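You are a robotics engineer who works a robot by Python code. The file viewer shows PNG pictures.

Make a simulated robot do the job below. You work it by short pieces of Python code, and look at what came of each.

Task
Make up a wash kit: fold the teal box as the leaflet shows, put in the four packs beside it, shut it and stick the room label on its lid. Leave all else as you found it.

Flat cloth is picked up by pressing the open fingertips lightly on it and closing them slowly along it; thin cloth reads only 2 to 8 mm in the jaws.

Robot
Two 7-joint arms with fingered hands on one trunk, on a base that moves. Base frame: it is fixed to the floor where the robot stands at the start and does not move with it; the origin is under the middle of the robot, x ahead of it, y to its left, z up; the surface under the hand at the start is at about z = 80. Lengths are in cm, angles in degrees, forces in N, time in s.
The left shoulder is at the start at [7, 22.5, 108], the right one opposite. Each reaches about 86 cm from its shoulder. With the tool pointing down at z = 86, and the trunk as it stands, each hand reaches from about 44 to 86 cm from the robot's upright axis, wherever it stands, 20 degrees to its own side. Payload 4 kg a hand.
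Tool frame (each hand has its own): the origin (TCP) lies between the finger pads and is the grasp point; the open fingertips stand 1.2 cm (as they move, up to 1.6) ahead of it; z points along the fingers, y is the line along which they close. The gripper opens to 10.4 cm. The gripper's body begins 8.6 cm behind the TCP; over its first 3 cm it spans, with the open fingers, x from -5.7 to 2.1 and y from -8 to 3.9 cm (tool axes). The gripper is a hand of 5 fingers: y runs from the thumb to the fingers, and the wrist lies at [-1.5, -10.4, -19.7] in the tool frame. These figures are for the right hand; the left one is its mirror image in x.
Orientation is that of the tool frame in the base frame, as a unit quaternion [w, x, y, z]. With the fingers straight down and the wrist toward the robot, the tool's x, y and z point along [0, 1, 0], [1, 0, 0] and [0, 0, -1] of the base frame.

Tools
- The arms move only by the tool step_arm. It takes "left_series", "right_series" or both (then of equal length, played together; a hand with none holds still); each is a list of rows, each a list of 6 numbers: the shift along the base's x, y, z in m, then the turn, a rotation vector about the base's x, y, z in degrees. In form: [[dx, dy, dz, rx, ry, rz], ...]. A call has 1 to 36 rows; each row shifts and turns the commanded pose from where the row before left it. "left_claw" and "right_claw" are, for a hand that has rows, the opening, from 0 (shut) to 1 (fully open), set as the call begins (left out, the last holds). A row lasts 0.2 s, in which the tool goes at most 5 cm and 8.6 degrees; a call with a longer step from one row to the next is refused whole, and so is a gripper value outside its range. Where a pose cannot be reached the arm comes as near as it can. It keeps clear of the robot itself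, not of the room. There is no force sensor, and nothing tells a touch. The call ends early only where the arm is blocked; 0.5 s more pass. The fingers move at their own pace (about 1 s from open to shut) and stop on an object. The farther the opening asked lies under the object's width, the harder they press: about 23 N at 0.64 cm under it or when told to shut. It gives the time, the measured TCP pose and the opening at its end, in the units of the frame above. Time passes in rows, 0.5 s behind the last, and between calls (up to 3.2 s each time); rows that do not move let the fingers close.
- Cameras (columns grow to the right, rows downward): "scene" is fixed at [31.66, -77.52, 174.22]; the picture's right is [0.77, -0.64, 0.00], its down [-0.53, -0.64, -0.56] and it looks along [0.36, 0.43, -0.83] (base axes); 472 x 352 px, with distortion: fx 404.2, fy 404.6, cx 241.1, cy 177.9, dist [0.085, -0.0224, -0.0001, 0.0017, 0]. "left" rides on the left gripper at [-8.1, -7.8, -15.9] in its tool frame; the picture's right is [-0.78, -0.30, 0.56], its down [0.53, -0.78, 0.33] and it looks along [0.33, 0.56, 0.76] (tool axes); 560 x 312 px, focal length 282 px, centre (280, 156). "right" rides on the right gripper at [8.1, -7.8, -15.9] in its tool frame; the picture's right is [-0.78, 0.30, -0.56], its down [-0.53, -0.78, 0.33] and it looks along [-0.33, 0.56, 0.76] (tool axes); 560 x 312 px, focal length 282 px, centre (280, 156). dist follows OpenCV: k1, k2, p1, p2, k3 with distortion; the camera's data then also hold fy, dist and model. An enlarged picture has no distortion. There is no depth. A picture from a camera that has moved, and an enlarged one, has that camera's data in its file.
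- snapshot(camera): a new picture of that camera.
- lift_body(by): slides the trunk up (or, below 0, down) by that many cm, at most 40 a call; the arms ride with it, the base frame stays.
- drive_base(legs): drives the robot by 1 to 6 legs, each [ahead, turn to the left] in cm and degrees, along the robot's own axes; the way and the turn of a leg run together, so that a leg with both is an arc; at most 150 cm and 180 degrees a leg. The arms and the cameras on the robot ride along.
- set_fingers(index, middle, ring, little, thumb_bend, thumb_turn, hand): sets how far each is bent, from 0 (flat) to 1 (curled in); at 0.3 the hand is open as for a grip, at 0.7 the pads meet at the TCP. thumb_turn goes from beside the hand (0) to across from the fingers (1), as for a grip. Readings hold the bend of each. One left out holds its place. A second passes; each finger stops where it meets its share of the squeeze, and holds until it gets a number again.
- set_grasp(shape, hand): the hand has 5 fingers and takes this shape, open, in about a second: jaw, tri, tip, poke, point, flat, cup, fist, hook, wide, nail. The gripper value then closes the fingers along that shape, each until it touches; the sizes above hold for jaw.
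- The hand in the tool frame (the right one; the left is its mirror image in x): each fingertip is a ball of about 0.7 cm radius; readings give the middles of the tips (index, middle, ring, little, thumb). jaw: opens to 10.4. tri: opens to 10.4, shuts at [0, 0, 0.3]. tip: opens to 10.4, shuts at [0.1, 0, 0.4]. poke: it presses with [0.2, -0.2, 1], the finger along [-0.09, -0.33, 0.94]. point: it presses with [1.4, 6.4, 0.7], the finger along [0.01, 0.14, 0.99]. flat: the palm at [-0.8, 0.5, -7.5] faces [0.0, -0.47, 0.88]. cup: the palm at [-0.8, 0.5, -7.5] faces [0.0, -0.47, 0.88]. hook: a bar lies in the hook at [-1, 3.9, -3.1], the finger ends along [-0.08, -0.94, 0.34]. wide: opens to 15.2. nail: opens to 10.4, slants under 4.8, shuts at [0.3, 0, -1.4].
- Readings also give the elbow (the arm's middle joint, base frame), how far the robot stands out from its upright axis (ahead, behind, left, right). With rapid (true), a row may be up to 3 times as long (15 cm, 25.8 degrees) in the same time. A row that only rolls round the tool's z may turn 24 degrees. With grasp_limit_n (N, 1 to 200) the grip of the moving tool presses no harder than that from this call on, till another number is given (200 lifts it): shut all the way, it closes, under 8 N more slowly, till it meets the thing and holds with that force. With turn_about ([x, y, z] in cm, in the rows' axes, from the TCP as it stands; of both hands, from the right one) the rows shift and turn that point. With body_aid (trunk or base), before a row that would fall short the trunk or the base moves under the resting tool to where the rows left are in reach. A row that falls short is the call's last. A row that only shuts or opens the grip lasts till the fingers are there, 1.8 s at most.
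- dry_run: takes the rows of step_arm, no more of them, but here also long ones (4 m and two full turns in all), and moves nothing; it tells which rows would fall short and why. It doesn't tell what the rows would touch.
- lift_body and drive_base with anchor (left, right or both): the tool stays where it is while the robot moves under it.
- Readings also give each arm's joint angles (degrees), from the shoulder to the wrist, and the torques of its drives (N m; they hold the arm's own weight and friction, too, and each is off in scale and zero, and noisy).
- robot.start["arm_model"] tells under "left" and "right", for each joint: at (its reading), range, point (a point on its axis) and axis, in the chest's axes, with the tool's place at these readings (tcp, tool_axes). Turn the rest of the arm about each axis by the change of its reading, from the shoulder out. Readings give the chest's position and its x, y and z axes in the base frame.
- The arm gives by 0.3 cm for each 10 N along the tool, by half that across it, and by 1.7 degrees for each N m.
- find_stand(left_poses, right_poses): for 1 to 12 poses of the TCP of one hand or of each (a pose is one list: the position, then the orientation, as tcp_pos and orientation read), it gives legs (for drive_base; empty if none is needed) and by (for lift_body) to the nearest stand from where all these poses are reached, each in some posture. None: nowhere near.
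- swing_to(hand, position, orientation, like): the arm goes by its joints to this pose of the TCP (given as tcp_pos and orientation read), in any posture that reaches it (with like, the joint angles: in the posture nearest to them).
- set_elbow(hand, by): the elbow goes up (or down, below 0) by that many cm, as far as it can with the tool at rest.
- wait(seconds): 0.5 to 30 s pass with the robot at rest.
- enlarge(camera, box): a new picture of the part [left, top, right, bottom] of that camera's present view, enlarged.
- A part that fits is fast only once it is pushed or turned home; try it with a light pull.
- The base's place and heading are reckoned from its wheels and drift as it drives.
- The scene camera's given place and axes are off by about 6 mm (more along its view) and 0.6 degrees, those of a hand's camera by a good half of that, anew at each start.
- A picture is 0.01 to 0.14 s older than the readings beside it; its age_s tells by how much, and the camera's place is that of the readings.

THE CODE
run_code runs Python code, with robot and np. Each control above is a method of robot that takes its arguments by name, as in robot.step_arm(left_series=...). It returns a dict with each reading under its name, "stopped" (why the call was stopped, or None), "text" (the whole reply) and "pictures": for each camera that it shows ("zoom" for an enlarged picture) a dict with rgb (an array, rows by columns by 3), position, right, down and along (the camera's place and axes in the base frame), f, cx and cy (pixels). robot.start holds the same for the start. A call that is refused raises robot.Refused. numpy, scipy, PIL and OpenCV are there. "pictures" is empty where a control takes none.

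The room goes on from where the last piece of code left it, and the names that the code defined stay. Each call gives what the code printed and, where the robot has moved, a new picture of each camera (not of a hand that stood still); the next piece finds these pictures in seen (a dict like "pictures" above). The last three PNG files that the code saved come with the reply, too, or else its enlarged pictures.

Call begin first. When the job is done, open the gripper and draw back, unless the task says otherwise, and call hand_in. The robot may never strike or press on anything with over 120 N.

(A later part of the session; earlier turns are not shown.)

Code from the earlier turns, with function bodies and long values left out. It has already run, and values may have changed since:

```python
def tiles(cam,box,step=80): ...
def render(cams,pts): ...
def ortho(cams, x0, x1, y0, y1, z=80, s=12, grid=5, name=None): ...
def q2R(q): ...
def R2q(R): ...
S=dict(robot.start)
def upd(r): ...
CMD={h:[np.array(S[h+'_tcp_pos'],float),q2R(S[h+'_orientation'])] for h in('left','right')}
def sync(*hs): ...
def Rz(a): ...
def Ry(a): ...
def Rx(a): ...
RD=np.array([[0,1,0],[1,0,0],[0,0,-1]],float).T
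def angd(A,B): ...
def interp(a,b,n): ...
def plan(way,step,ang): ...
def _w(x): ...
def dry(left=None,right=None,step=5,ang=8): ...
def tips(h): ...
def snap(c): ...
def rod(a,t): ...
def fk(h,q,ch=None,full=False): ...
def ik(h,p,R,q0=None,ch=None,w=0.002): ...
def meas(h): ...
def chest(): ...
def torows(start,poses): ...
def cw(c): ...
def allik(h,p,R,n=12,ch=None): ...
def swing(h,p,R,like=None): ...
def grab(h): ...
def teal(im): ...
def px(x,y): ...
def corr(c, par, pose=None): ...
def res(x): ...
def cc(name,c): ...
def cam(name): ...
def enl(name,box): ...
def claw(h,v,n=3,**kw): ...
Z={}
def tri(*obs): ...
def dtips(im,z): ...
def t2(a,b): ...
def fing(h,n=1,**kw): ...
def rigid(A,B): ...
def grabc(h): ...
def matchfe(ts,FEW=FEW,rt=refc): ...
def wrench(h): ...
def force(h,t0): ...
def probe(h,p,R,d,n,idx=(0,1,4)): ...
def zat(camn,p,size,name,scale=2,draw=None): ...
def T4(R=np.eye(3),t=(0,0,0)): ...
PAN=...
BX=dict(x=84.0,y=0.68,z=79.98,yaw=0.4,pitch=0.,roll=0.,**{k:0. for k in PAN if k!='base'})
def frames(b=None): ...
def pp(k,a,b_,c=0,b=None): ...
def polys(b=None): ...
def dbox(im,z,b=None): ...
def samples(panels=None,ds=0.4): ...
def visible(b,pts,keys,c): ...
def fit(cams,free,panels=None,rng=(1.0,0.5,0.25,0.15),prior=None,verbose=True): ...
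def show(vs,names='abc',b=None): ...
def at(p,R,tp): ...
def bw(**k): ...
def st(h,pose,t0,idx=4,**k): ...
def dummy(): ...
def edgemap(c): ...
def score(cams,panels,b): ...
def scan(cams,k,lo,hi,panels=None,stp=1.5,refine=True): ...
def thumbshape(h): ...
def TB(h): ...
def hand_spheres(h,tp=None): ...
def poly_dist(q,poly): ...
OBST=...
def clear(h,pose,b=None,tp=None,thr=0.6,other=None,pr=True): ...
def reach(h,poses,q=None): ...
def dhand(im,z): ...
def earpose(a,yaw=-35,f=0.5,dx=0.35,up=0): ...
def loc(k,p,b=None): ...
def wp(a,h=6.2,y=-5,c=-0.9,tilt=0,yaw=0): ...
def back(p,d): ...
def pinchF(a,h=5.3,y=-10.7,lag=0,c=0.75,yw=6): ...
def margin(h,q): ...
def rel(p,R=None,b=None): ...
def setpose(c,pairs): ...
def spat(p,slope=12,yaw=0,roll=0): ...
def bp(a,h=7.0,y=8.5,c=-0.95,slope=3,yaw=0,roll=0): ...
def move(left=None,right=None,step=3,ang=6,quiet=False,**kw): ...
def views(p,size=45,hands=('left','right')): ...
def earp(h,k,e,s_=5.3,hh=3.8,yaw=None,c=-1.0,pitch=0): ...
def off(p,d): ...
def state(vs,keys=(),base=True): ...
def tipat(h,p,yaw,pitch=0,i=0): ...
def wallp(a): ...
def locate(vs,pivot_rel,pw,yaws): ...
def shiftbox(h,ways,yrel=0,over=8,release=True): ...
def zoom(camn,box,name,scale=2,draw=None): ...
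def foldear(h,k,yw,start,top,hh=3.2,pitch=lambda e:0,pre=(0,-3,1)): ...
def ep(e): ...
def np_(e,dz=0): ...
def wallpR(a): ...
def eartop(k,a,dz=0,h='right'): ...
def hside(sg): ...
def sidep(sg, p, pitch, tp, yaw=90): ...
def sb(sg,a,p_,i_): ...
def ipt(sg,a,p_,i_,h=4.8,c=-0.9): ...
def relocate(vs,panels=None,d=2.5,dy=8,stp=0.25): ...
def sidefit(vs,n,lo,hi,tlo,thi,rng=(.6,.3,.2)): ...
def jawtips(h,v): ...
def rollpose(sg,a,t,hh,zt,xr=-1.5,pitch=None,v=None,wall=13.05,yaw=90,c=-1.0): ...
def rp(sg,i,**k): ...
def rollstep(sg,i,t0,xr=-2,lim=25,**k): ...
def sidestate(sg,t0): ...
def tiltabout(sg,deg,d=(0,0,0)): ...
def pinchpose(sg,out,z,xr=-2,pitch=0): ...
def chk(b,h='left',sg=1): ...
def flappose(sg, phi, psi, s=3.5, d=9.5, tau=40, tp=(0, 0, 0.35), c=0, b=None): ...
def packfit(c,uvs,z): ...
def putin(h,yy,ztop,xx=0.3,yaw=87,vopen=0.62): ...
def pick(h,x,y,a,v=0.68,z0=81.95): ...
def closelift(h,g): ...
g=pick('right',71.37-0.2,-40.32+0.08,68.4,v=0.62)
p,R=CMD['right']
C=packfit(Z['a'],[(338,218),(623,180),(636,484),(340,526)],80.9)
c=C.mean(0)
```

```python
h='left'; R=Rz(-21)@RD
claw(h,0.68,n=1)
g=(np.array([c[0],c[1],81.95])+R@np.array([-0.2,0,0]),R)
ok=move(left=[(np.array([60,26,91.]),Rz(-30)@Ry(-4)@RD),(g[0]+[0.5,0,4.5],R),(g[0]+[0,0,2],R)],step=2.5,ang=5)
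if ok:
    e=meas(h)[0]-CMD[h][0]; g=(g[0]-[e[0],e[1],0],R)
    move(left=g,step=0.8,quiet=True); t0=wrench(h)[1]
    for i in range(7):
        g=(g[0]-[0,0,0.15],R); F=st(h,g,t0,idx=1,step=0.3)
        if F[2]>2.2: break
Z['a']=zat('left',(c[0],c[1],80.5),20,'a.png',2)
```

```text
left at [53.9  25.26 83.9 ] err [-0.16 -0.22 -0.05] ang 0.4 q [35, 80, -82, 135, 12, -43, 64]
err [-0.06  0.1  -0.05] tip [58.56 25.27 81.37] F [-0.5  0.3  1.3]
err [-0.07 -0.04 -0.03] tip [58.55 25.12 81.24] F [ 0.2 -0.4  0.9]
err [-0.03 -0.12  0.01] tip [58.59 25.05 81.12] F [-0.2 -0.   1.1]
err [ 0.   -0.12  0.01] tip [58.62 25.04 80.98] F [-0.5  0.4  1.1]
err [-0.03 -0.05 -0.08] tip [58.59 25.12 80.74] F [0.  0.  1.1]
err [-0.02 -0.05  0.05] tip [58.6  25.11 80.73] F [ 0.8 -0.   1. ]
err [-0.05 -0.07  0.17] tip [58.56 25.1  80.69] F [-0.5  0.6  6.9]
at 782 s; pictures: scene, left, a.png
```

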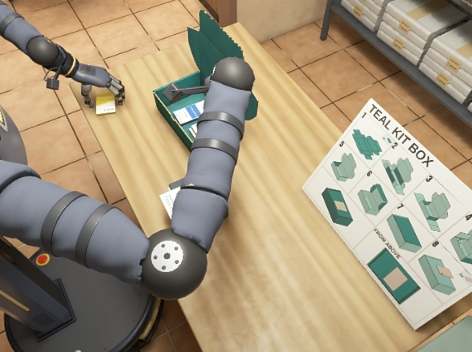

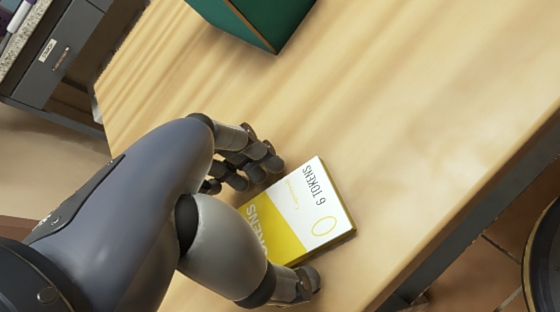

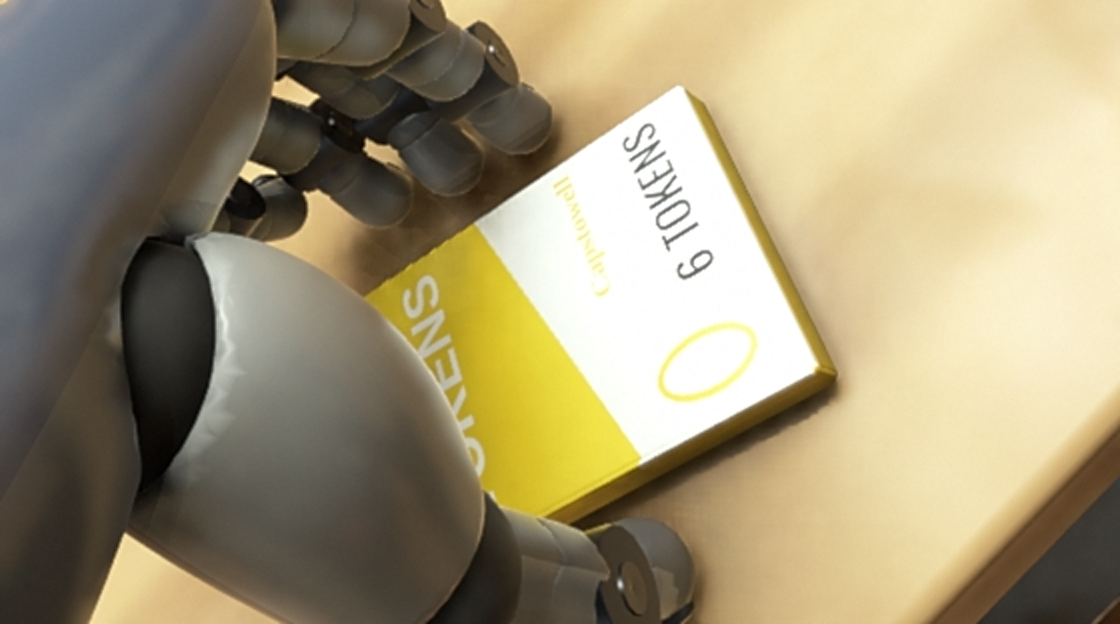

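```python
g=(g[0]+[0,0,0.12]-R[:,1]*0.25,R); move(left=g,step=0.3,quiet=True)
claw(h,0.25,n=6,grasp_limit_n=12); print(S[h+'_grip_width'],tips(h)[[0,1,4]])
move(left=[(g[0]+[0,0,1.5],g[1]),(g[0]+[1,0,3.5],g[1])],step=0.7); print(S[h+'_grip_width'])
Z['b']=zat(h,g[0]+[1,0,2.5],20,'b.png',2)
```

```text
4.83 [[56.44 24.12 80.9 ]
 [57.05 25.72 80.88]
 [50.54 27.03 80.9 ]]
left at [54.84 25.78 84.57] err [-0.16 -0.01  0.05] ang 0.4 q [36, 81, -80, 134, 16, -42, 62]
4.83
at 785 s; pictures: scene, left, b.png
```

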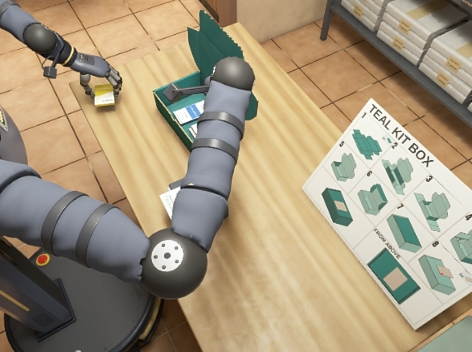

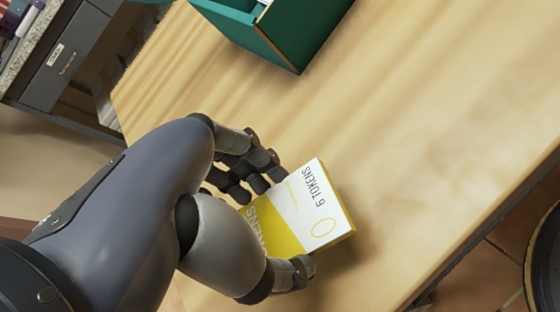

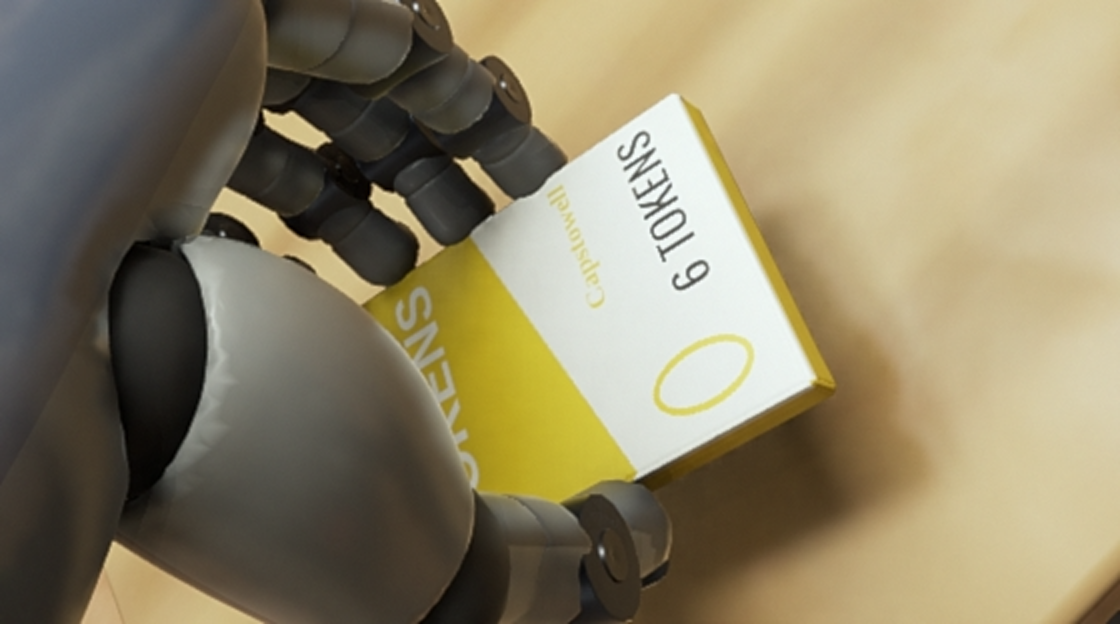

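```python
ok=move(left=[(np.array([60,25,86.]),Rz(-45)@RD),(np.array([65,23,91.]),Rz(-75)@RD),(np.array([68,20,94.]),Rz(-88)@RD)],step=1.8,ang=4)
print(S['left_grip_width'])
if ok: putin('left',3.9,0.65,xx=0.1,yaw=-92,vopen=0.6)
vs=views(rel((0,0,5)),50); fit(vs,['x','y','yaw','F','B','lid'],list(PAN),rng=(.6,.3,.15)); show(vs)
```

```text
left at [67.89 20.02 93.97] err [-0.11  0.02 -0.03] ang 0.5 q [69, 57, -79, 98, 109, -62, -57]
4.81
left at [73.39  7.95 93.85] err [-0.06 -0.06 -0.13] ang 0.3 q [73, 36, -82, 85, 105, -61, -50]

w 4.82
left at [74.9   8.2  82.73] err [-0.05  0.14  0.2 ] ang 0.4 q [63, 29, -82, 70, 104, -56, -64]
left at [73.32  8.08 93.97] err [-0.13  0.07 -0.01] ang 0.3 q [73, 36, -82, 85, 104, -61, -50]
fit {'x': 75.09, 'y': 4.35, 'yaw': 1.47, 'F': 89.7, 'B': 84.42, 'lid': 6.65} n 595 inl 0.64
at 798 s; pictures: scene, left, a.png, b.png, c.png
```

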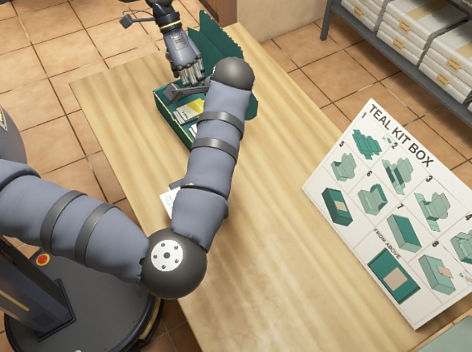

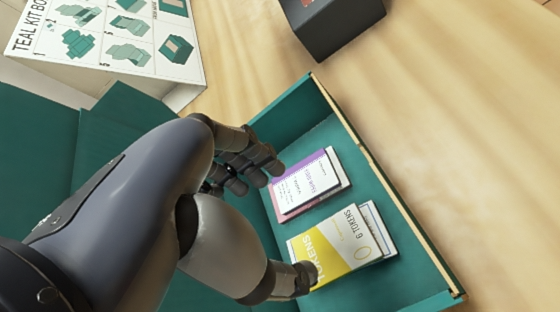

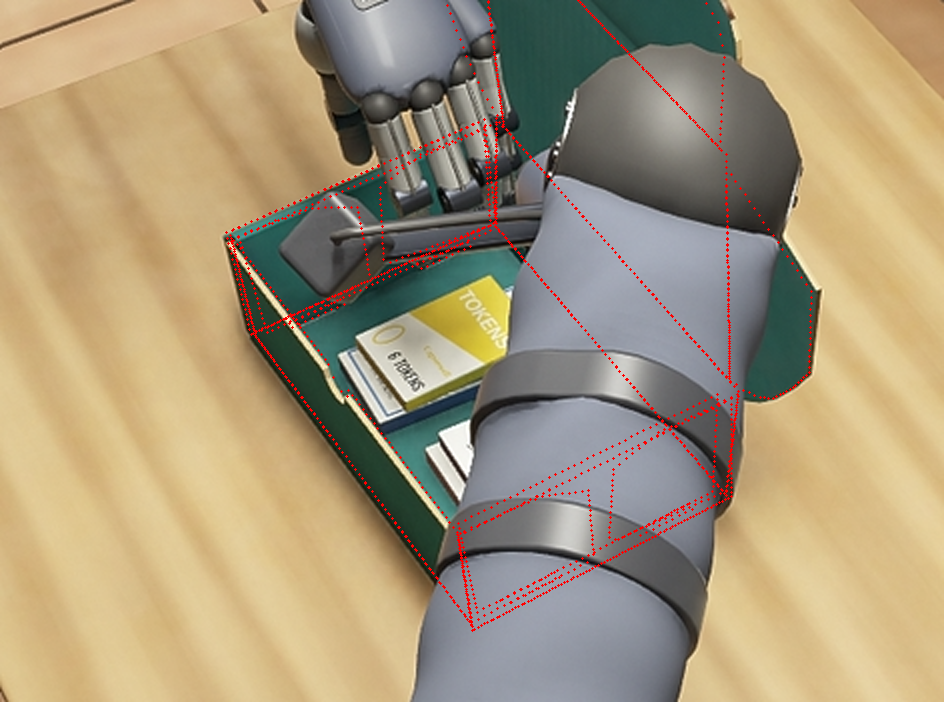

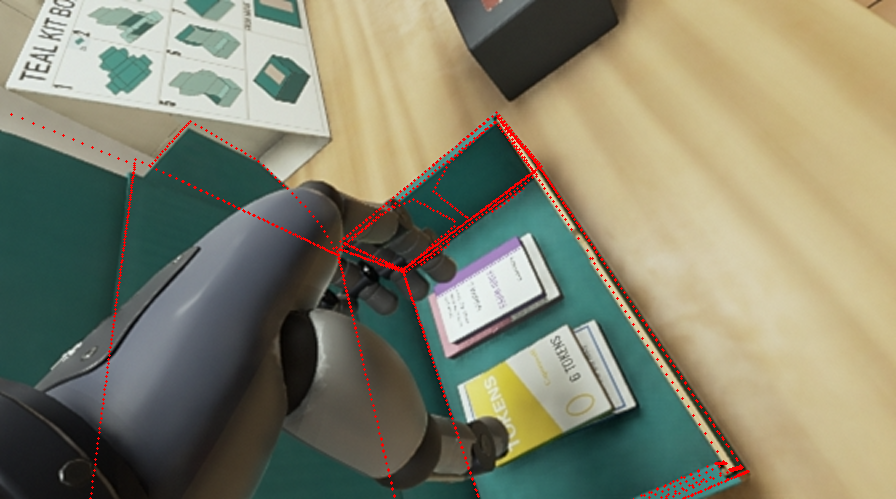

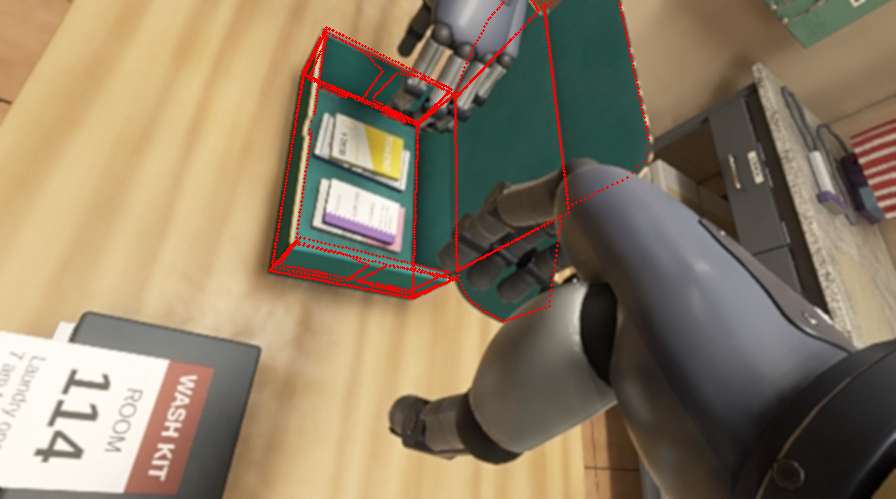

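```python
BX.update(x=74.96,y=4.16,yaw=1.7,B=88,lid=0.3,tuck=0,fL=0,fR=0)
OBST.pop('tokens',None); OBST['packs']=((69.5,-2.9,79),(81,11.2,82.1))
pre=flappose(1,0,8,s=11,d=13,tau=28)
p,R=CMD['left']
reach('left',[pre]); clear('left',pre,thr=2)
claw('left',0.35,n=1)
move(left=[(p+[-1,9,4],R),(pre[0]+[-5,0,0],Rz(10)@pre[1]),pre],step=3,ang=6)
vs=views(rel((3,4,14)),55); fit(vs,['x','y','yaw','F','B','lid','tuck','fL','fR'],list(PAN),rng=(.8,.4,.2)); show(vs)
```

```text
ik [ 38.  57. -39.  84. 107. -34.  25.] e 0.0 a 0.0 elbow [ 39.  49. 109.]

left at [ 82.72  26.96 100.81] err [0.17 0.2  0.07] ang 0.2 q [61, 64, -75, 84, 137, -22, 9]
fit {'x': 74.98, 'y': 4.16, 'yaw': 1.66, 'F': 90.29, 'B': 86.21, 'lid': 1.61, 'tuck': -0.33, 'fL': 1.93, 'fR': -1.75} n 921 inl 0.67
at 806 s; pictures: scene, left, a.png, b.png, c.png
```

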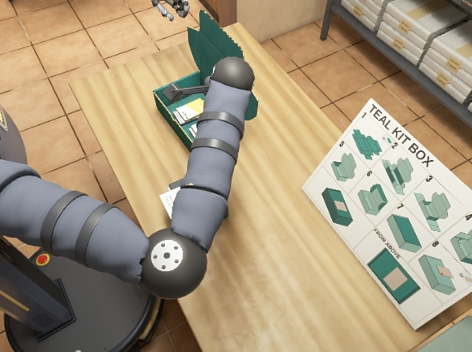

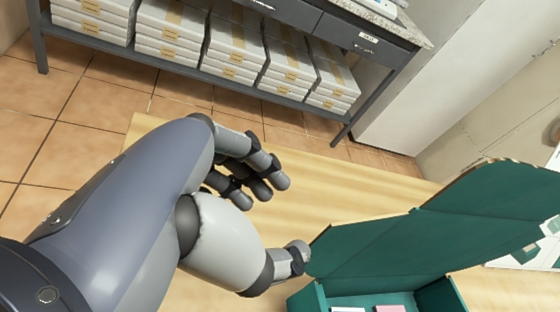

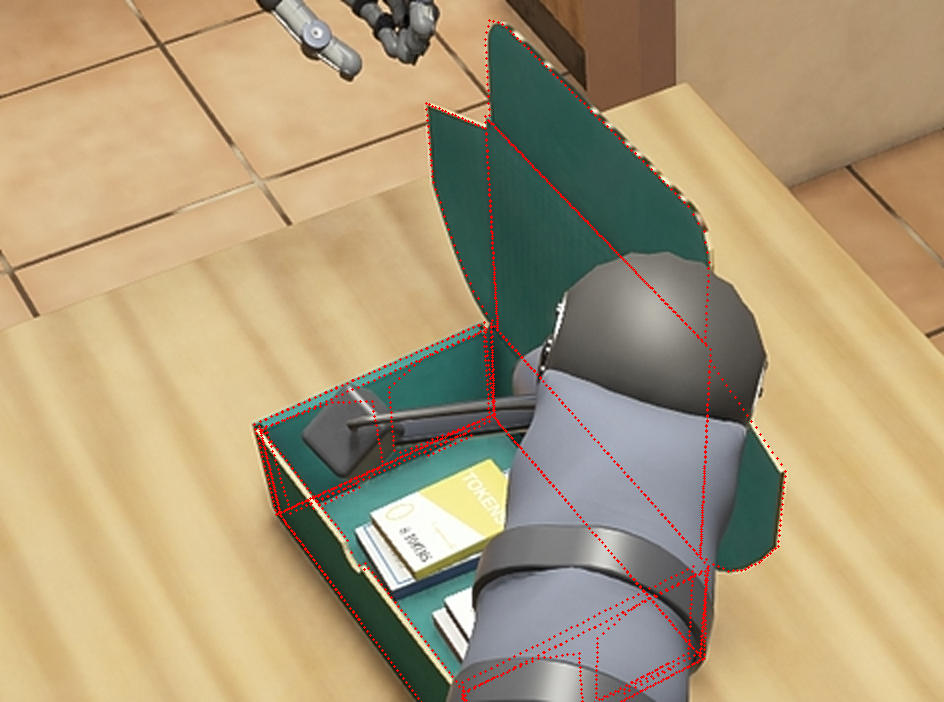

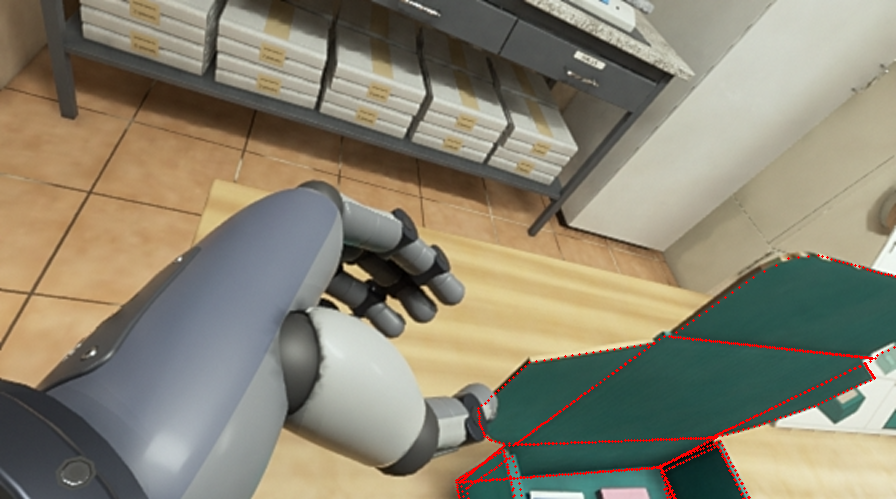

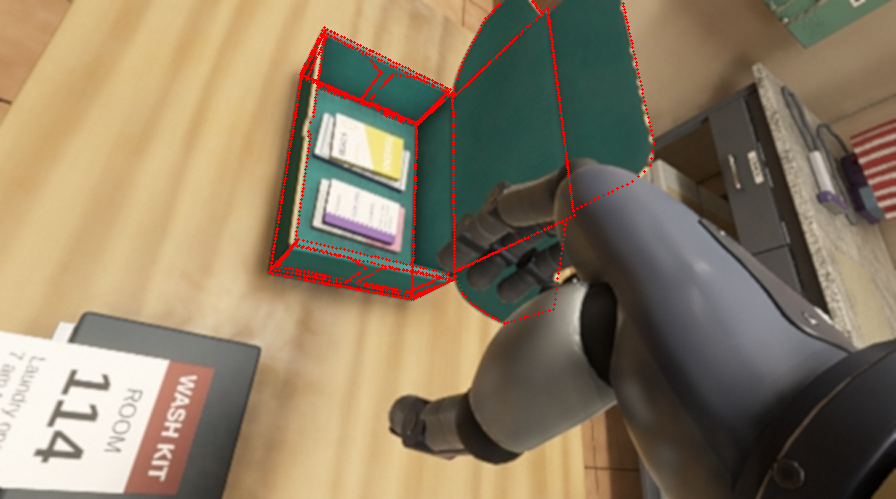

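```python
def holdwall(sg,xr=-4.2,zp=0.3):
    h=hside(sg); claw(h,0.3,n=1)
    g=pinchpose(sg,11.8,1.6,xr=xr); clear(h,g,tp=jawtips(h,0.3))
    ok=move(**{h:[pinchpose(sg,12,13,xr=xr-1),pinchpose(sg,11.8,8,xr=xr)]},step=3,ang=6,quiet=True)
    if not ok: return
    e=meas(h)[0]-CMD[h][0]; e[2]=0
    move(**{h:(g[0]-e,g[1])},step=1.5,quiet=True); t0=wrench(h)[1]
    claw(h,0,n=5,grasp_limit_n=15); print(S[h+'_grip_width'])
    g=pinchpose(sg,11.8,zp,xr=xr); st(h,(g[0]-e,g[1]),t0,step=0.4)
holdwall(-1,zp=0.4)
FP=[(0,5),(8,18),(20,35),(40,55),(60,73),(80,90),(95,100),(115,103),(130,105)]
ps=[flappose(1,a,b_,s=3.6,d=10,tau=28) for a,b_ in FP]
reach('left',ps)
for p,(a,b_) in zip(ps,FP): print(a,end=' '); clear('left',p,bw(fL=a),tp=jawtips('left',0.0),thr=0.4)
```

```text
mid2/packs:0.0 mid3/packs:0.0 rin3/packs:0.4 rin2/packs:0.4 ind2/packs:0.5 ind3/packs:0.5 palm/PR:0.6 palm/IR:0.6
0.46
err [-0.06  0.1   1.48] tip [71.13 -8.78 81.91] F [-2.7 -5.  18.9]
  ik [ 44.  51. -51.  84. 104. -28.  29.] e 0.0 a 0.0 elbow [ 42.  47. 108.]
  ik [ 30.  47. -35.  96.  59. -30.  69.] e 0.0 a 0.0 elbow [ 39.  46. 104.]
  ik [ 16.  29. -15. 108.  22. -48.  86.] e 0.0 a 0.0 elbow [36. 38. 96.]
  ik [ 12.  15. -16. 114. -12. -62. 102.] e 0.0 a 0.0 elbow [34. 30. 93.]
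  ik [ 14.   5. -23. 111. -38. -76. 116.] e 0.0 a 0.0 elbow [35. 25. 92.]
  ik [ 18.  -4. -28. 102. -55. -89. 127.] e 0.0 a 0.0 elbow [38. 19. 93.]
  ik [ 22.  -9. -29.  93. -63. -96. 134.] e 0.0 a 0.0 elbow [40. 16. 94.]
  ik [ 25. -11. -30.  88. -65. -99. 137.] e 0.0 a 0.0 elbow [41. 15. 95.]
  ik [  27.  -13.  -31.   84.  -65. -101.  139.] e 0.0 a 0.0 elbow [42. 14. 96.]
0 midT/fL:-0.1 rinT/fL:-0.1 indT/fL:-0.0 thT/fL:0.0 litT/fL:0.0
8 rinT/fL:-0.2 litT/fL:-0.2 midT/fL:-0.1 indT/fL:0.0 thT/fL:0.0
20 rinT/fL:-0.4 midT/fL:-0.2 litT/fL:-0.2 indT/fL:0.0 thT/fL:0.0
40 rinT/fL:-0.4 midT/fL:-0.2 litT/fL:-0.2 indT/fL:0.0 thT/fL:0.0
60 rinT/fL:-0.3 midT/fL:-0.2 litT/fL:-0.2 indT/fL:0.0 thT/fL:0.0
80 rinT/fL:-0.2 litT/fL:-0.2 midT/fL:-0.1 indT/fL:0.0 thT/fL:0.0
95 midT/fL:-0.1 rinT/fL:-0.1 indT/fL:-0.0 thT/fL:0.0 litT/fL:0.0
115 indT/fL:-0.1 thT/fL:-0.0 midT/fL:0.0 rinT/fL:0.3
130 indT/fL:-0.2 thT/fL:-0.1 midT/fL:0.1 th2/fL:0.1 th3/fL:0.2
at 814 s; pictures: scene, right
```

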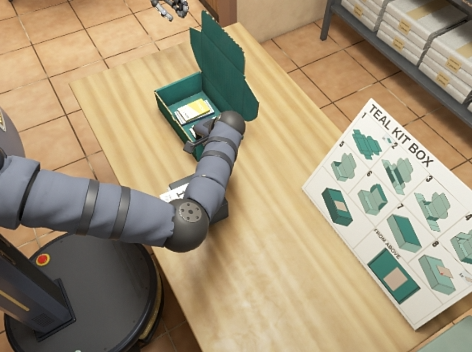

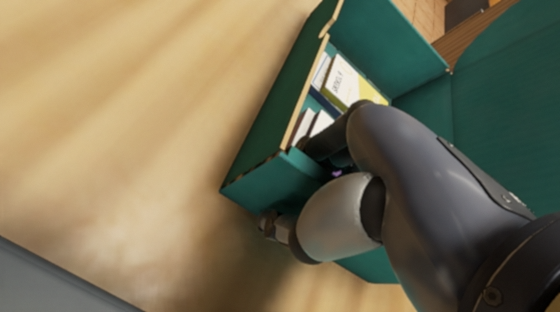

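```python
vs=views(rel((3,4,14)),55); fit(vs,['x','y','yaw','F','B','lid','tuck','fL','fR'],list(PAN),rng=(.8,.4,.2))
g=flappose(1,0,4,s=3.6,d=10,tau=28)
move(left=[back(g,5),g],step=1.2,ang=4)
t0=wrench('left')[1]
claw('left',0,n=5,grasp_limit_n=12); print(S['left_grip_width'],np.round(force('left',t0),1))
print(np.array([loc('fL',t) for t in tips('left')]))
vs=views(rel((5,10,16)),45); show(vs)
```

```text
fit {'x': 75.13, 'y': 3.76, 'yaw': 0.75, 'F': 90.56, 'B': 86.98, 'lid': 0.77, 'tuck': -1.26, 'fL': 1.43, 'fR': -1.83} n 868 inl 0.70
left at [83.5  19.05 97.85] err [0.14 0.22 0.12] ang 0.3 q [62, 55, -79, 82, 133, -20, 11]
0.0 [-0.   0.1 -0.4]
[[  3.55 -10.67  -0.86]
 [  4.37  -9.21  -0.63]
 [  5.39  -7.93  -0.8 ]
 [  7.12  -7.16  -0.3 ]
 [  3.8  -10.15   0.47]]
at 820 s; pictures: scene, left, a.png, b.png, c.png
```

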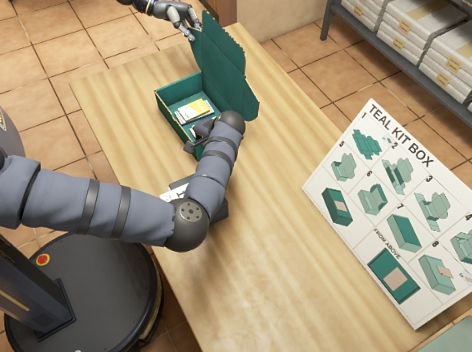

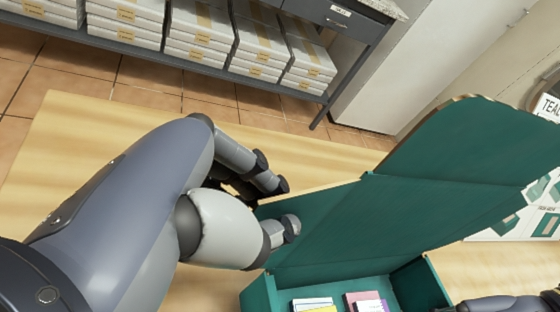

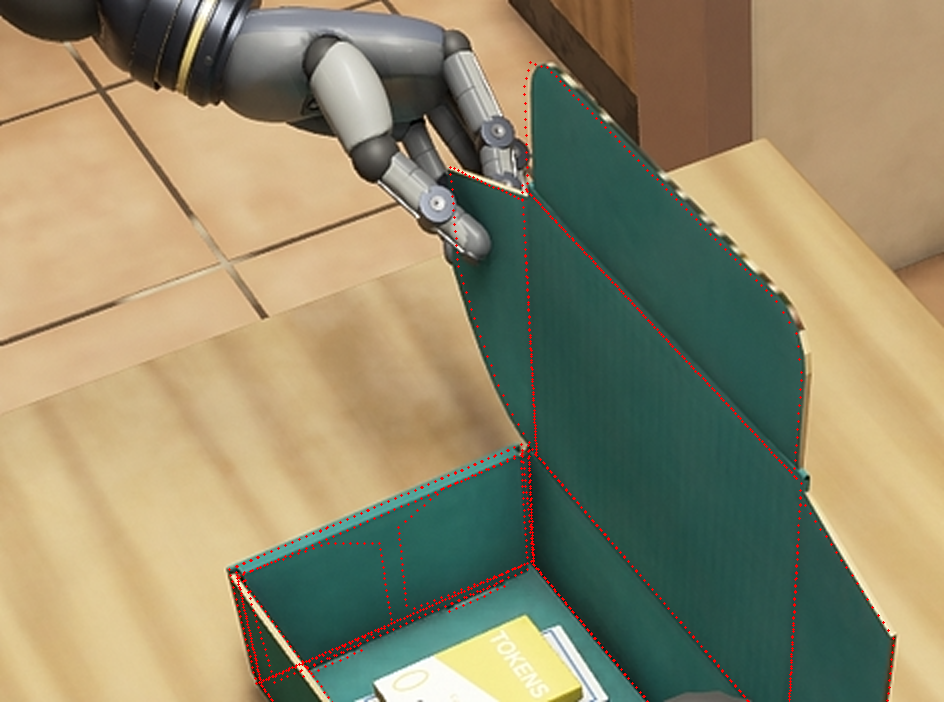

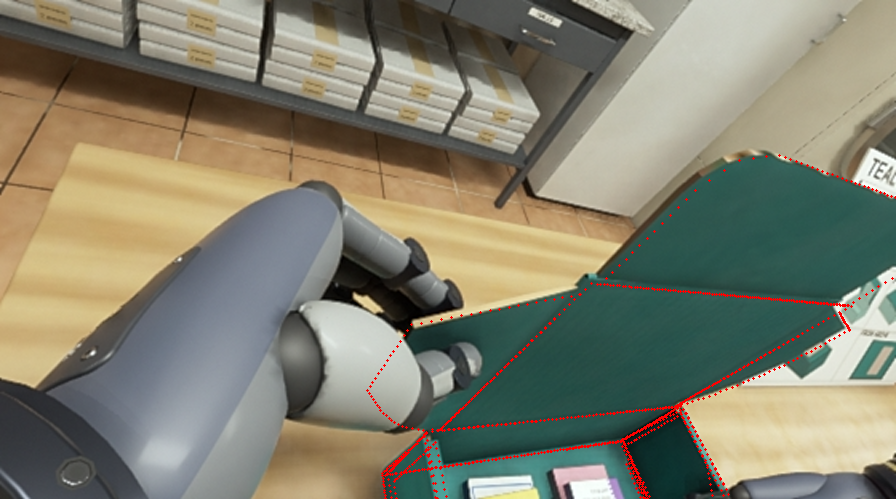

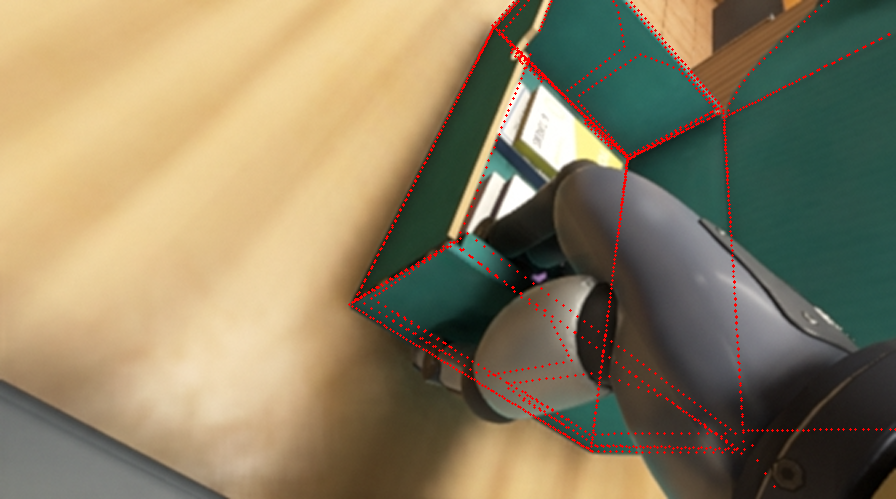

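```python
B0=dict(BX)
def fpath(sg,L,**k): return [flappose(sg,a,b_,b=B0,**{**dict(s=3.6,d=10,tau=28),**k}) for a,b_ in L]
move(left=fpath(1,[(5,14),(12,26),(22,37),(33,48),(45,60)]),step=0.8,ang=3.5)
print(S['left_grip_width'],np.round(force('left',t0),1))
vs=views(rel((5,8,14)),50); scan(vs,'fL',20,70); fit(vs,['x','y','yaw','B','lid','fL'],list(PAN),rng=(.8,.4,.2)); show(vs)
```

```text
left at [80.68 17.79 97.94] err [0.09 0.21 0.1 ] ang 0.5 q [17, 22, -27, 114, -17, -69, 118]
0.0 [16.3 -0.9 -5.9]
scan fL 48.5 63.0/28.6 fit {'fL': 48.47} n 83 inl 0.81
fit {'x': 75.05, 'y': 3.79, 'yaw': 0.22, 'B': 88.04, 'lid': -0.92, 'fL': 49.13} n 743 inl 0.66
at 825 s; pictures: scene, left, a.png, b.png, c.png
```

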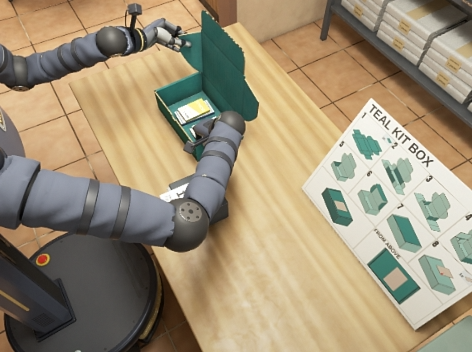

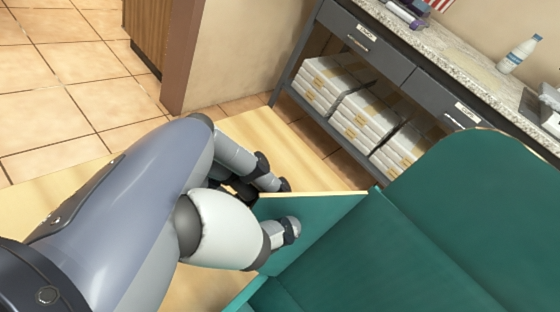

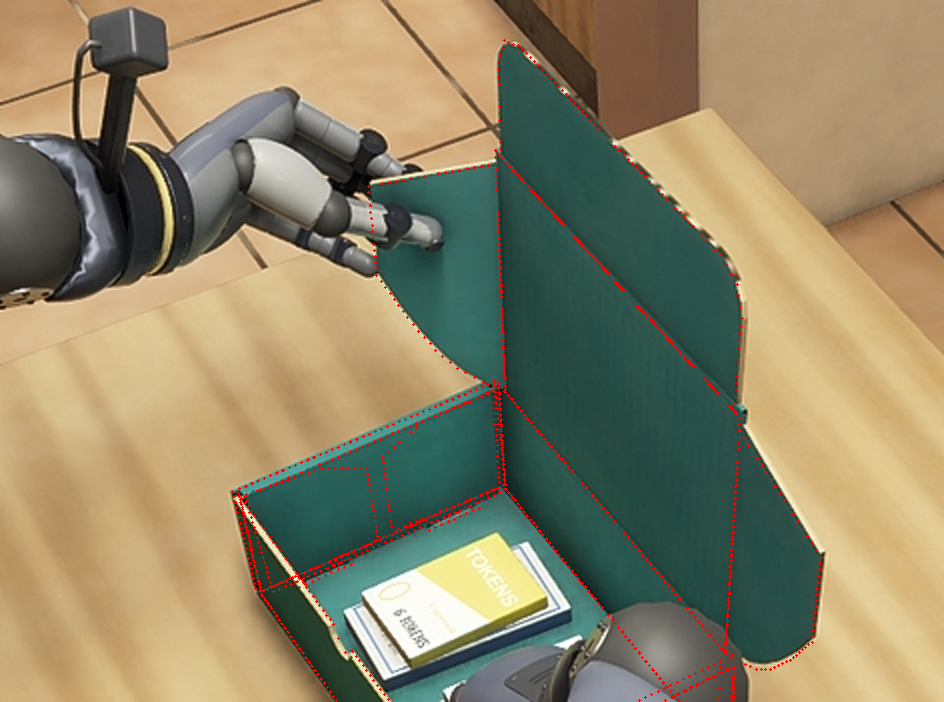

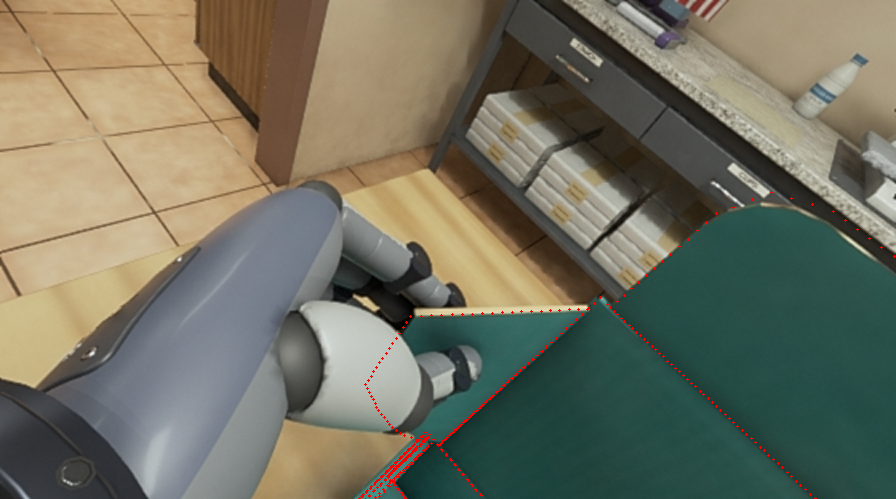

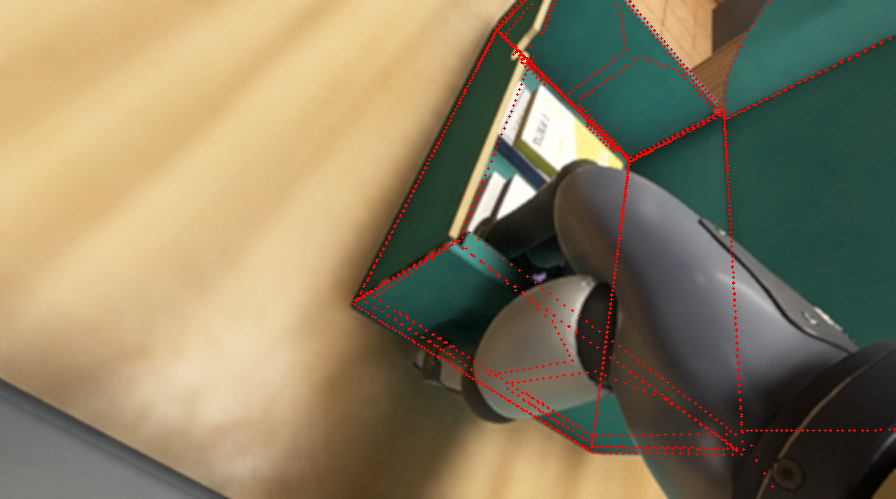

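```python
move(left=fpath(1,[(58,71),(70,82),(82,92),(95,103)]),step=0.8,ang=3.5)
print(S['left_grip_width'],S['left_elbow'] if 'left_elbow' in S else '')
vs=views(rel((5,8,14)),50); scan(vs,'fL',75,120); fit(vs,['x','y','yaw','B','lid','fL'],list(PAN),rng=(.8,.4,.2)); show(vs)
print(np.array([loc('fL',t) for t in tips('left')]))
```

```text
left at [79.67 14.65 97.95] err [0.11 0.17 0.07] ang 0.3 q [30, -2, -39, 90, -53, -107, 141]
0.0 [45.87, 13.66, 95.41]
scan fL 102.0 56.5/32.0 fit {'fL': 98.99} n 61 inl 0.69
fit {'x': 75.07, 'y': 3.74, 'yaw': 0.18, 'B': 88.15, 'lid': -1.09, 'fL': 98.45} n 658 inl 0.64
[[  3.2  -10.56  -1.  ]
 [  4.01  -9.09  -0.88]
 [  5.12  -7.68  -0.98]
 [  6.74  -7.02  -0.56]
 [  3.42 -10.08   0.26]]
at 828 s; pictures: scene, left, a.png, b.png, c.png
```

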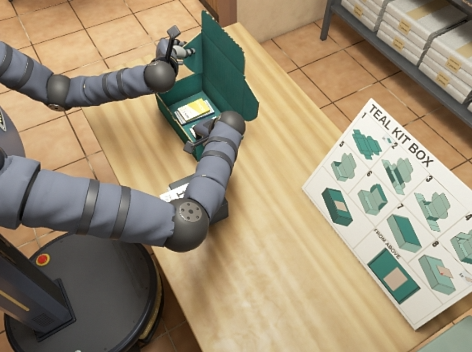

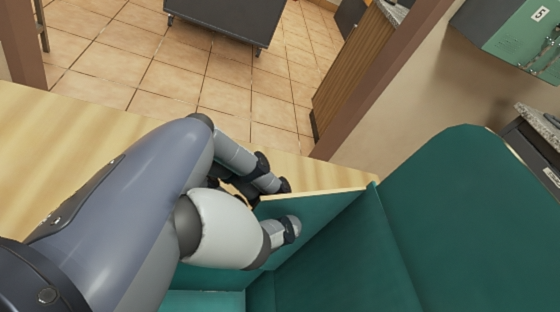

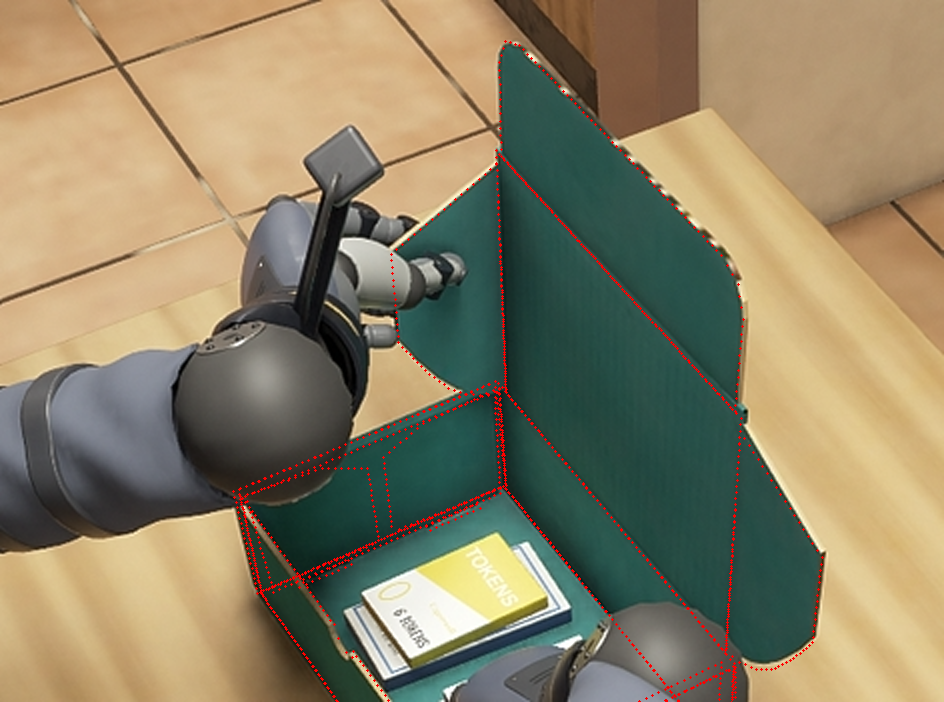

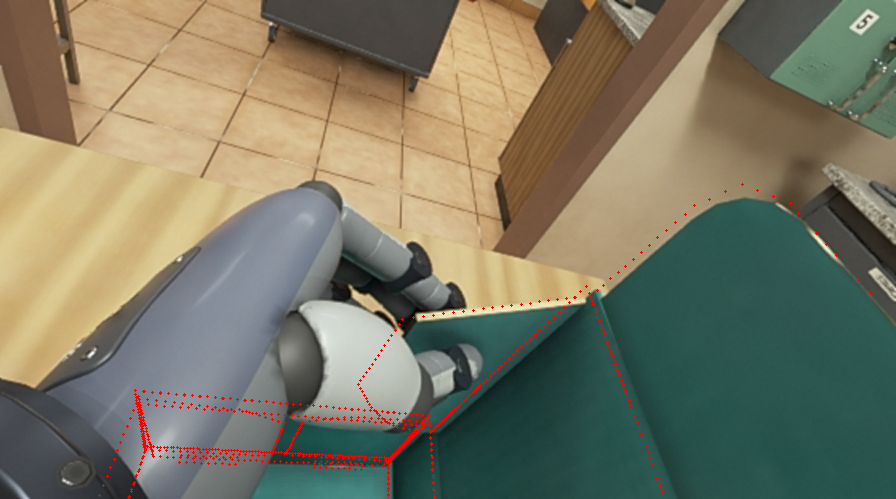

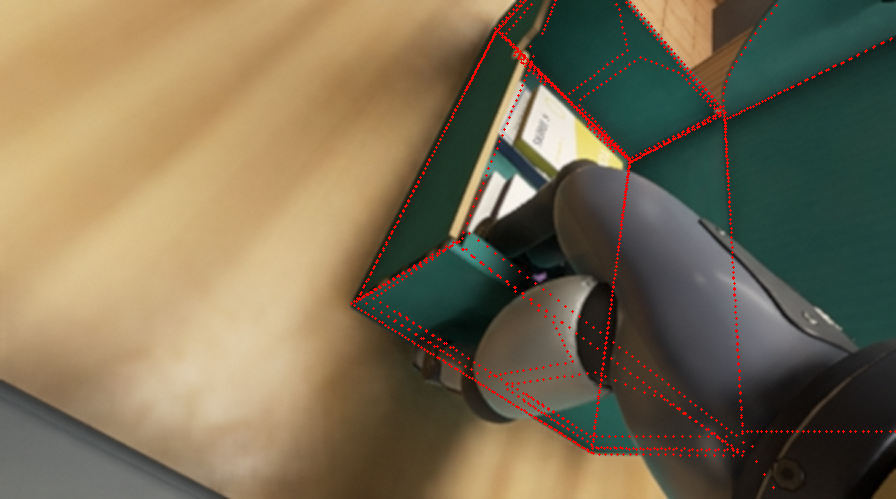

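```python
piv=pp('fL',0,-10,0); piv[2]=0
pr,Rr=CMD['right']; print(pr,meas('right')[0])
base_r=(np.array([pr[0],pr[1],meas('right')[0][2]+0.25]),Rr)
def rotabout(pose,piv,a,lead=0): return (piv+Rz(a)@(pose[0]-piv),Rz(a+lead)@pose[1])
for a in (-15,-28):
    p=rotabout(base_r,piv,a,-6); reach('right',[p]); 
    b=dict(BX); c_=piv+Rz(a)@(np.array([BX['x'],BX['y'],0])-piv); b.update(x=c_[0],y=c_[1],yaw=BX['yaw']+a,fL=98-a)
    clear('right',p,b,thr=3)
move(right=base_r,step=0.5)
move(right=[rotabout(base_r,piv,a,max(a*0.6,-5)) for a in (-3,-6,-9,-12,-15)],step=0.7,ang=3)
c_=piv+Rz(-15)@(np.array([BX['x'],BX['y'],0])-piv); B1=dict(BX); BX.update(x=c_[0],y=c_[1],yaw=BX['yaw']-15,fL=112)
vs=views(rel((3,5,12)),55); relocate(vs,['base','F','SL','IL','SR','IR'],d=1.5,dy=5); scan(vs,'lid',-15,15,['lid','tuck','fR']); scan(vs,'fL',90,130); fit(vs,['x','y','yaw','B','lid','fL'],list(PAN),rng=(.6,.4,.2)); show(vs)
```

```text
[71.19 -7.83 80.73] [71.27 -7.76 82.03]
  ik [ 45.  35. -70. 100.  63. -52. -15.] e 0.0 a 0.0 elbow [ 46. -40. 104.]
litT/IR:-0.6 thT/SR:-0.3 rinT/IR:-0.3 indT/IR:-0.3 midT/IR:-0.2 litT/eBR:-0.2 thT/eFR:-0.0 litT/SR:0.1 lit3/IR:0.1 rinT/eFR:0.1 indT/eFR:0.1 rin3/packs:0.1 litT/eFR:0.2 midT/eFR:0.2 rin2/packs:0.2 rinT/SR:0.4 indT/SR:0.4 th3/SR:0.4 thT/IR:0.4 midT/SR:0.5 lit3/eBR:0.5 ind3/IR:0.6 rinT/packs:0.6 th1/SR:0.7 lit1/PR:0.7 th1/PR:0.7 rin3/IR:0.7 lit1/IR:0.7 th3/eFR:0.7 lit3/SR:0.8 palm/PR:0.8 palm/IR:0.8 lit2/IR:0.8 lit3/eFR:0.8 th2/SR:0.9 mid3/IR:0.9 th3/IR:1.0 rin3/eFR:1.0 ind3/eFR:1.0 th1/eFR:1.0 rinT/eBR:1.0 palm/SR:1.1 lit2/eBR:1.1 mid2/packs:1.1 mid3/packs:1.1 indT/base:1.2 midT/base:1.2 lit1/SR:1.2 th2/PR:1.2 mid3/eFR:1.2 th2/eFR:1.2 thT/base:1.3 rin3/SR:1.3 ind3/SR:1.3 rin1/PR:1.3 rin1/IR:1.3 th1/IR:1.3 lit2/SR:1.4 ind2/IR:1.4 lit2/eFR:1.4 indT/table:1.4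 midT/table:1.4 thT/table:1.4 rinT/base:1.5 mid3/SR:1.5 ind1/PR:1.5 lit2/PR:1.5 ind1/IR:1.5 th2/IR:1.5 rin2/IR:1.5 lit3/packs:1.5 litT/packs:1.5 mid3/base:1.6 rin3/eBR:1.6 lit1/eBR:1.6 ind3/base:1.7 mid1/PR:1.7 mid1/IR:1.7 ind2/eFR:1.7 rinT/table:1.7 palm/F:1.8 mid2/IR:1.8 palm/eFR:1.8 mid3/table:1.8 midT/packs:1.8 lit2/packs:1.8 mid2/base:1.9 ind1/F:1.9 rin1/SR:1.9 rin2/eFR:1.9 ind3/table:1.9 rin3/base:2.0 ind2/SR:2.0 ind1/eFR:2.0 palm/eBR:2.0 ind2/base:2.1 ind2/F:2.1 lit1/eFR:2.1 mid2/table:2.1 th3/base:2.2 th1/F:2.2 mid1/SR:2.2 ind1/SR:2.2 rin2/SR:2.2 mid2/eFR:2.2 rin2/eBR:2.2 rin3/table:2.2 th3/table:2.2 rin2/base:2.3 ind3/F:2.3 mid1/eFR:2.3 rin1/eFR:2.3 ind2/table:2.3 indT/F:2.4 mid2/SR:2.4 lit3/PR:2.4 rin2/table:2.5 mid1/packs:2.5 rin1/packs:2.5 th2/F:2.6 midT/eBR:2.6 litT/base:2.7 rin1/eBR:2.7 th2/table:2.8 th3/F:2.9 thT/F:2.9 litT/table:2.9 ind2/packs:2.9 ind3/packs:2.9
  ik [ 39.  30. -69. 108.  39. -58.  13.] e 0.0 a 0.0 elbow [ 45. -37. 101.]
litT/IR:-0.6 thT/SR:-0.3 rinT/IR:-0.3 indT/IR:-0.3 midT/IR:-0.2 litT/eBR:-0.2 thT/eFR:-0.0 litT/SR:0.1 lit3/IR:0.1 rinT/eFR:0.1 indT/eFR:0.1 litT/eFR:0.2 midT/eFR:0.2 rinT/SR:0.4 indT/SR:0.4 th3/SR:0.4 thT/IR:0.4 midT/SR:0.5 lit3/eBR:0.5 ind3/IR:0.6 th1/SR:0.7 lit1/PR:0.7 th1/PR:0.7 rin3/IR:0.7 lit1/IR:0.7 th3/eFR:0.7 lit3/SR:0.8 palm/PR:0.8 palm/IR:0.8 lit2/IR:0.8 lit3/eFR:0.8 th2/SR:0.9 mid3/IR:0.9 wrist/other:0.9 th3/IR:1.0 rin3/eFR:1.0 ind3/eFR:1.0 th1/eFR:1.0 rinT/eBR:1.0 palm/SR:1.1 lit2/eBR:1.1 indT/base:1.2 midT/base:1.2 lit1/SR:1.2 th2/PR:1.2 mid3/eFR:1.2 th2/eFR:1.2 thT/base:1.3 rin3/SR:1.3 ind3/SR:1.3 rin1/PR:1.3 rin1/IR:1.3 th1/IR:1.3 lit2/SR:1.4 ind2/IR:1.4 lit2/eFR:1.4 indT/table:1.4 midT/table:1.4 thT/table:1.4 rinT/base:1.5 mid3/SR:1.5 ind1/PR:1.5 lit2/PR:1.5 ind1/IR:1.5 th2/IR:1.5 rin2/IR:1.5 mid3/base:1.6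 rin3/eBR:1.6 lit1/eBR:1.6 ind3/base:1.7 mid1/PR:1.7 mid1/IR:1.7 ind2/eFR:1.7 rinT/table:1.7 palm/F:1.8 mid2/IR:1.8 palm/eFR:1.8 mid3/table:1.8 mid2/base:1.9 ind1/F:1.9 rin1/SR:1.9 rin2/eFR:1.9 ind3/table:1.9 rin3/base:2.0 ind2/SR:2.0 ind1/eFR:2.0 palm/eBR:2.0 ind2/base:2.1 ind2/F:2.1 lit1/eFR:2.1 mid2/table:2.1 th3/base:2.2 th1/F:2.2 mid1/SR:2.2 ind1/SR:2.2 rin2/SR:2.2 mid2/eFR:2.2 rin2/eBR:2.2 rin3/table:2.2 th3/table:2.2 rin2/base:2.3 ind3/F:2.3 mid1/eFR:2.3 rin1/eFR:2.3 ind2/table:2.3 indT/F:2.4 mid2/SR:2.4 lit3/PR:2.4 rin2/table:2.5 th2/F:2.6 midT/eBR:2.6 litT/base:2.7 rin1/eBR:2.7 th2/table:2.8 lit3/packs:2.8 lit2/packs:2.8 th3/F:2.9 thT/F:2.9 litT/table:2.9 rin3/packs:2.9 rin2/packs:2.9
right at [70.97 -7.83 82.58] err [-0.22  0.    0.3 ] ang 0.3 q [60, 33, -80, 80, 98, -55, -58]
right at [65.64 -3.81 82.54] err [-0.1   0.08  0.26] ang 0.2 q [58, 37, -87, 100, 68, -42, -9]
reloc 23.1 [ 72.74   6.04 -15.82]
scan lid 0.0 31.2/6.9 fit {'lid': 0.73} n 167 inl 0.68
scan fL 114.0 60.0/33.9 fit {'fL': 110.78} n 71 inl 0.73
fit {'x': 72.75, 'y': 6.2, 'yaw': -16.09, 'B': 88.97, 'lid': -0.53, 'fL': 112.34} n 664 inl 0.59
at 833 s; pictures: scene, right, a.png, b.png, c.png
```

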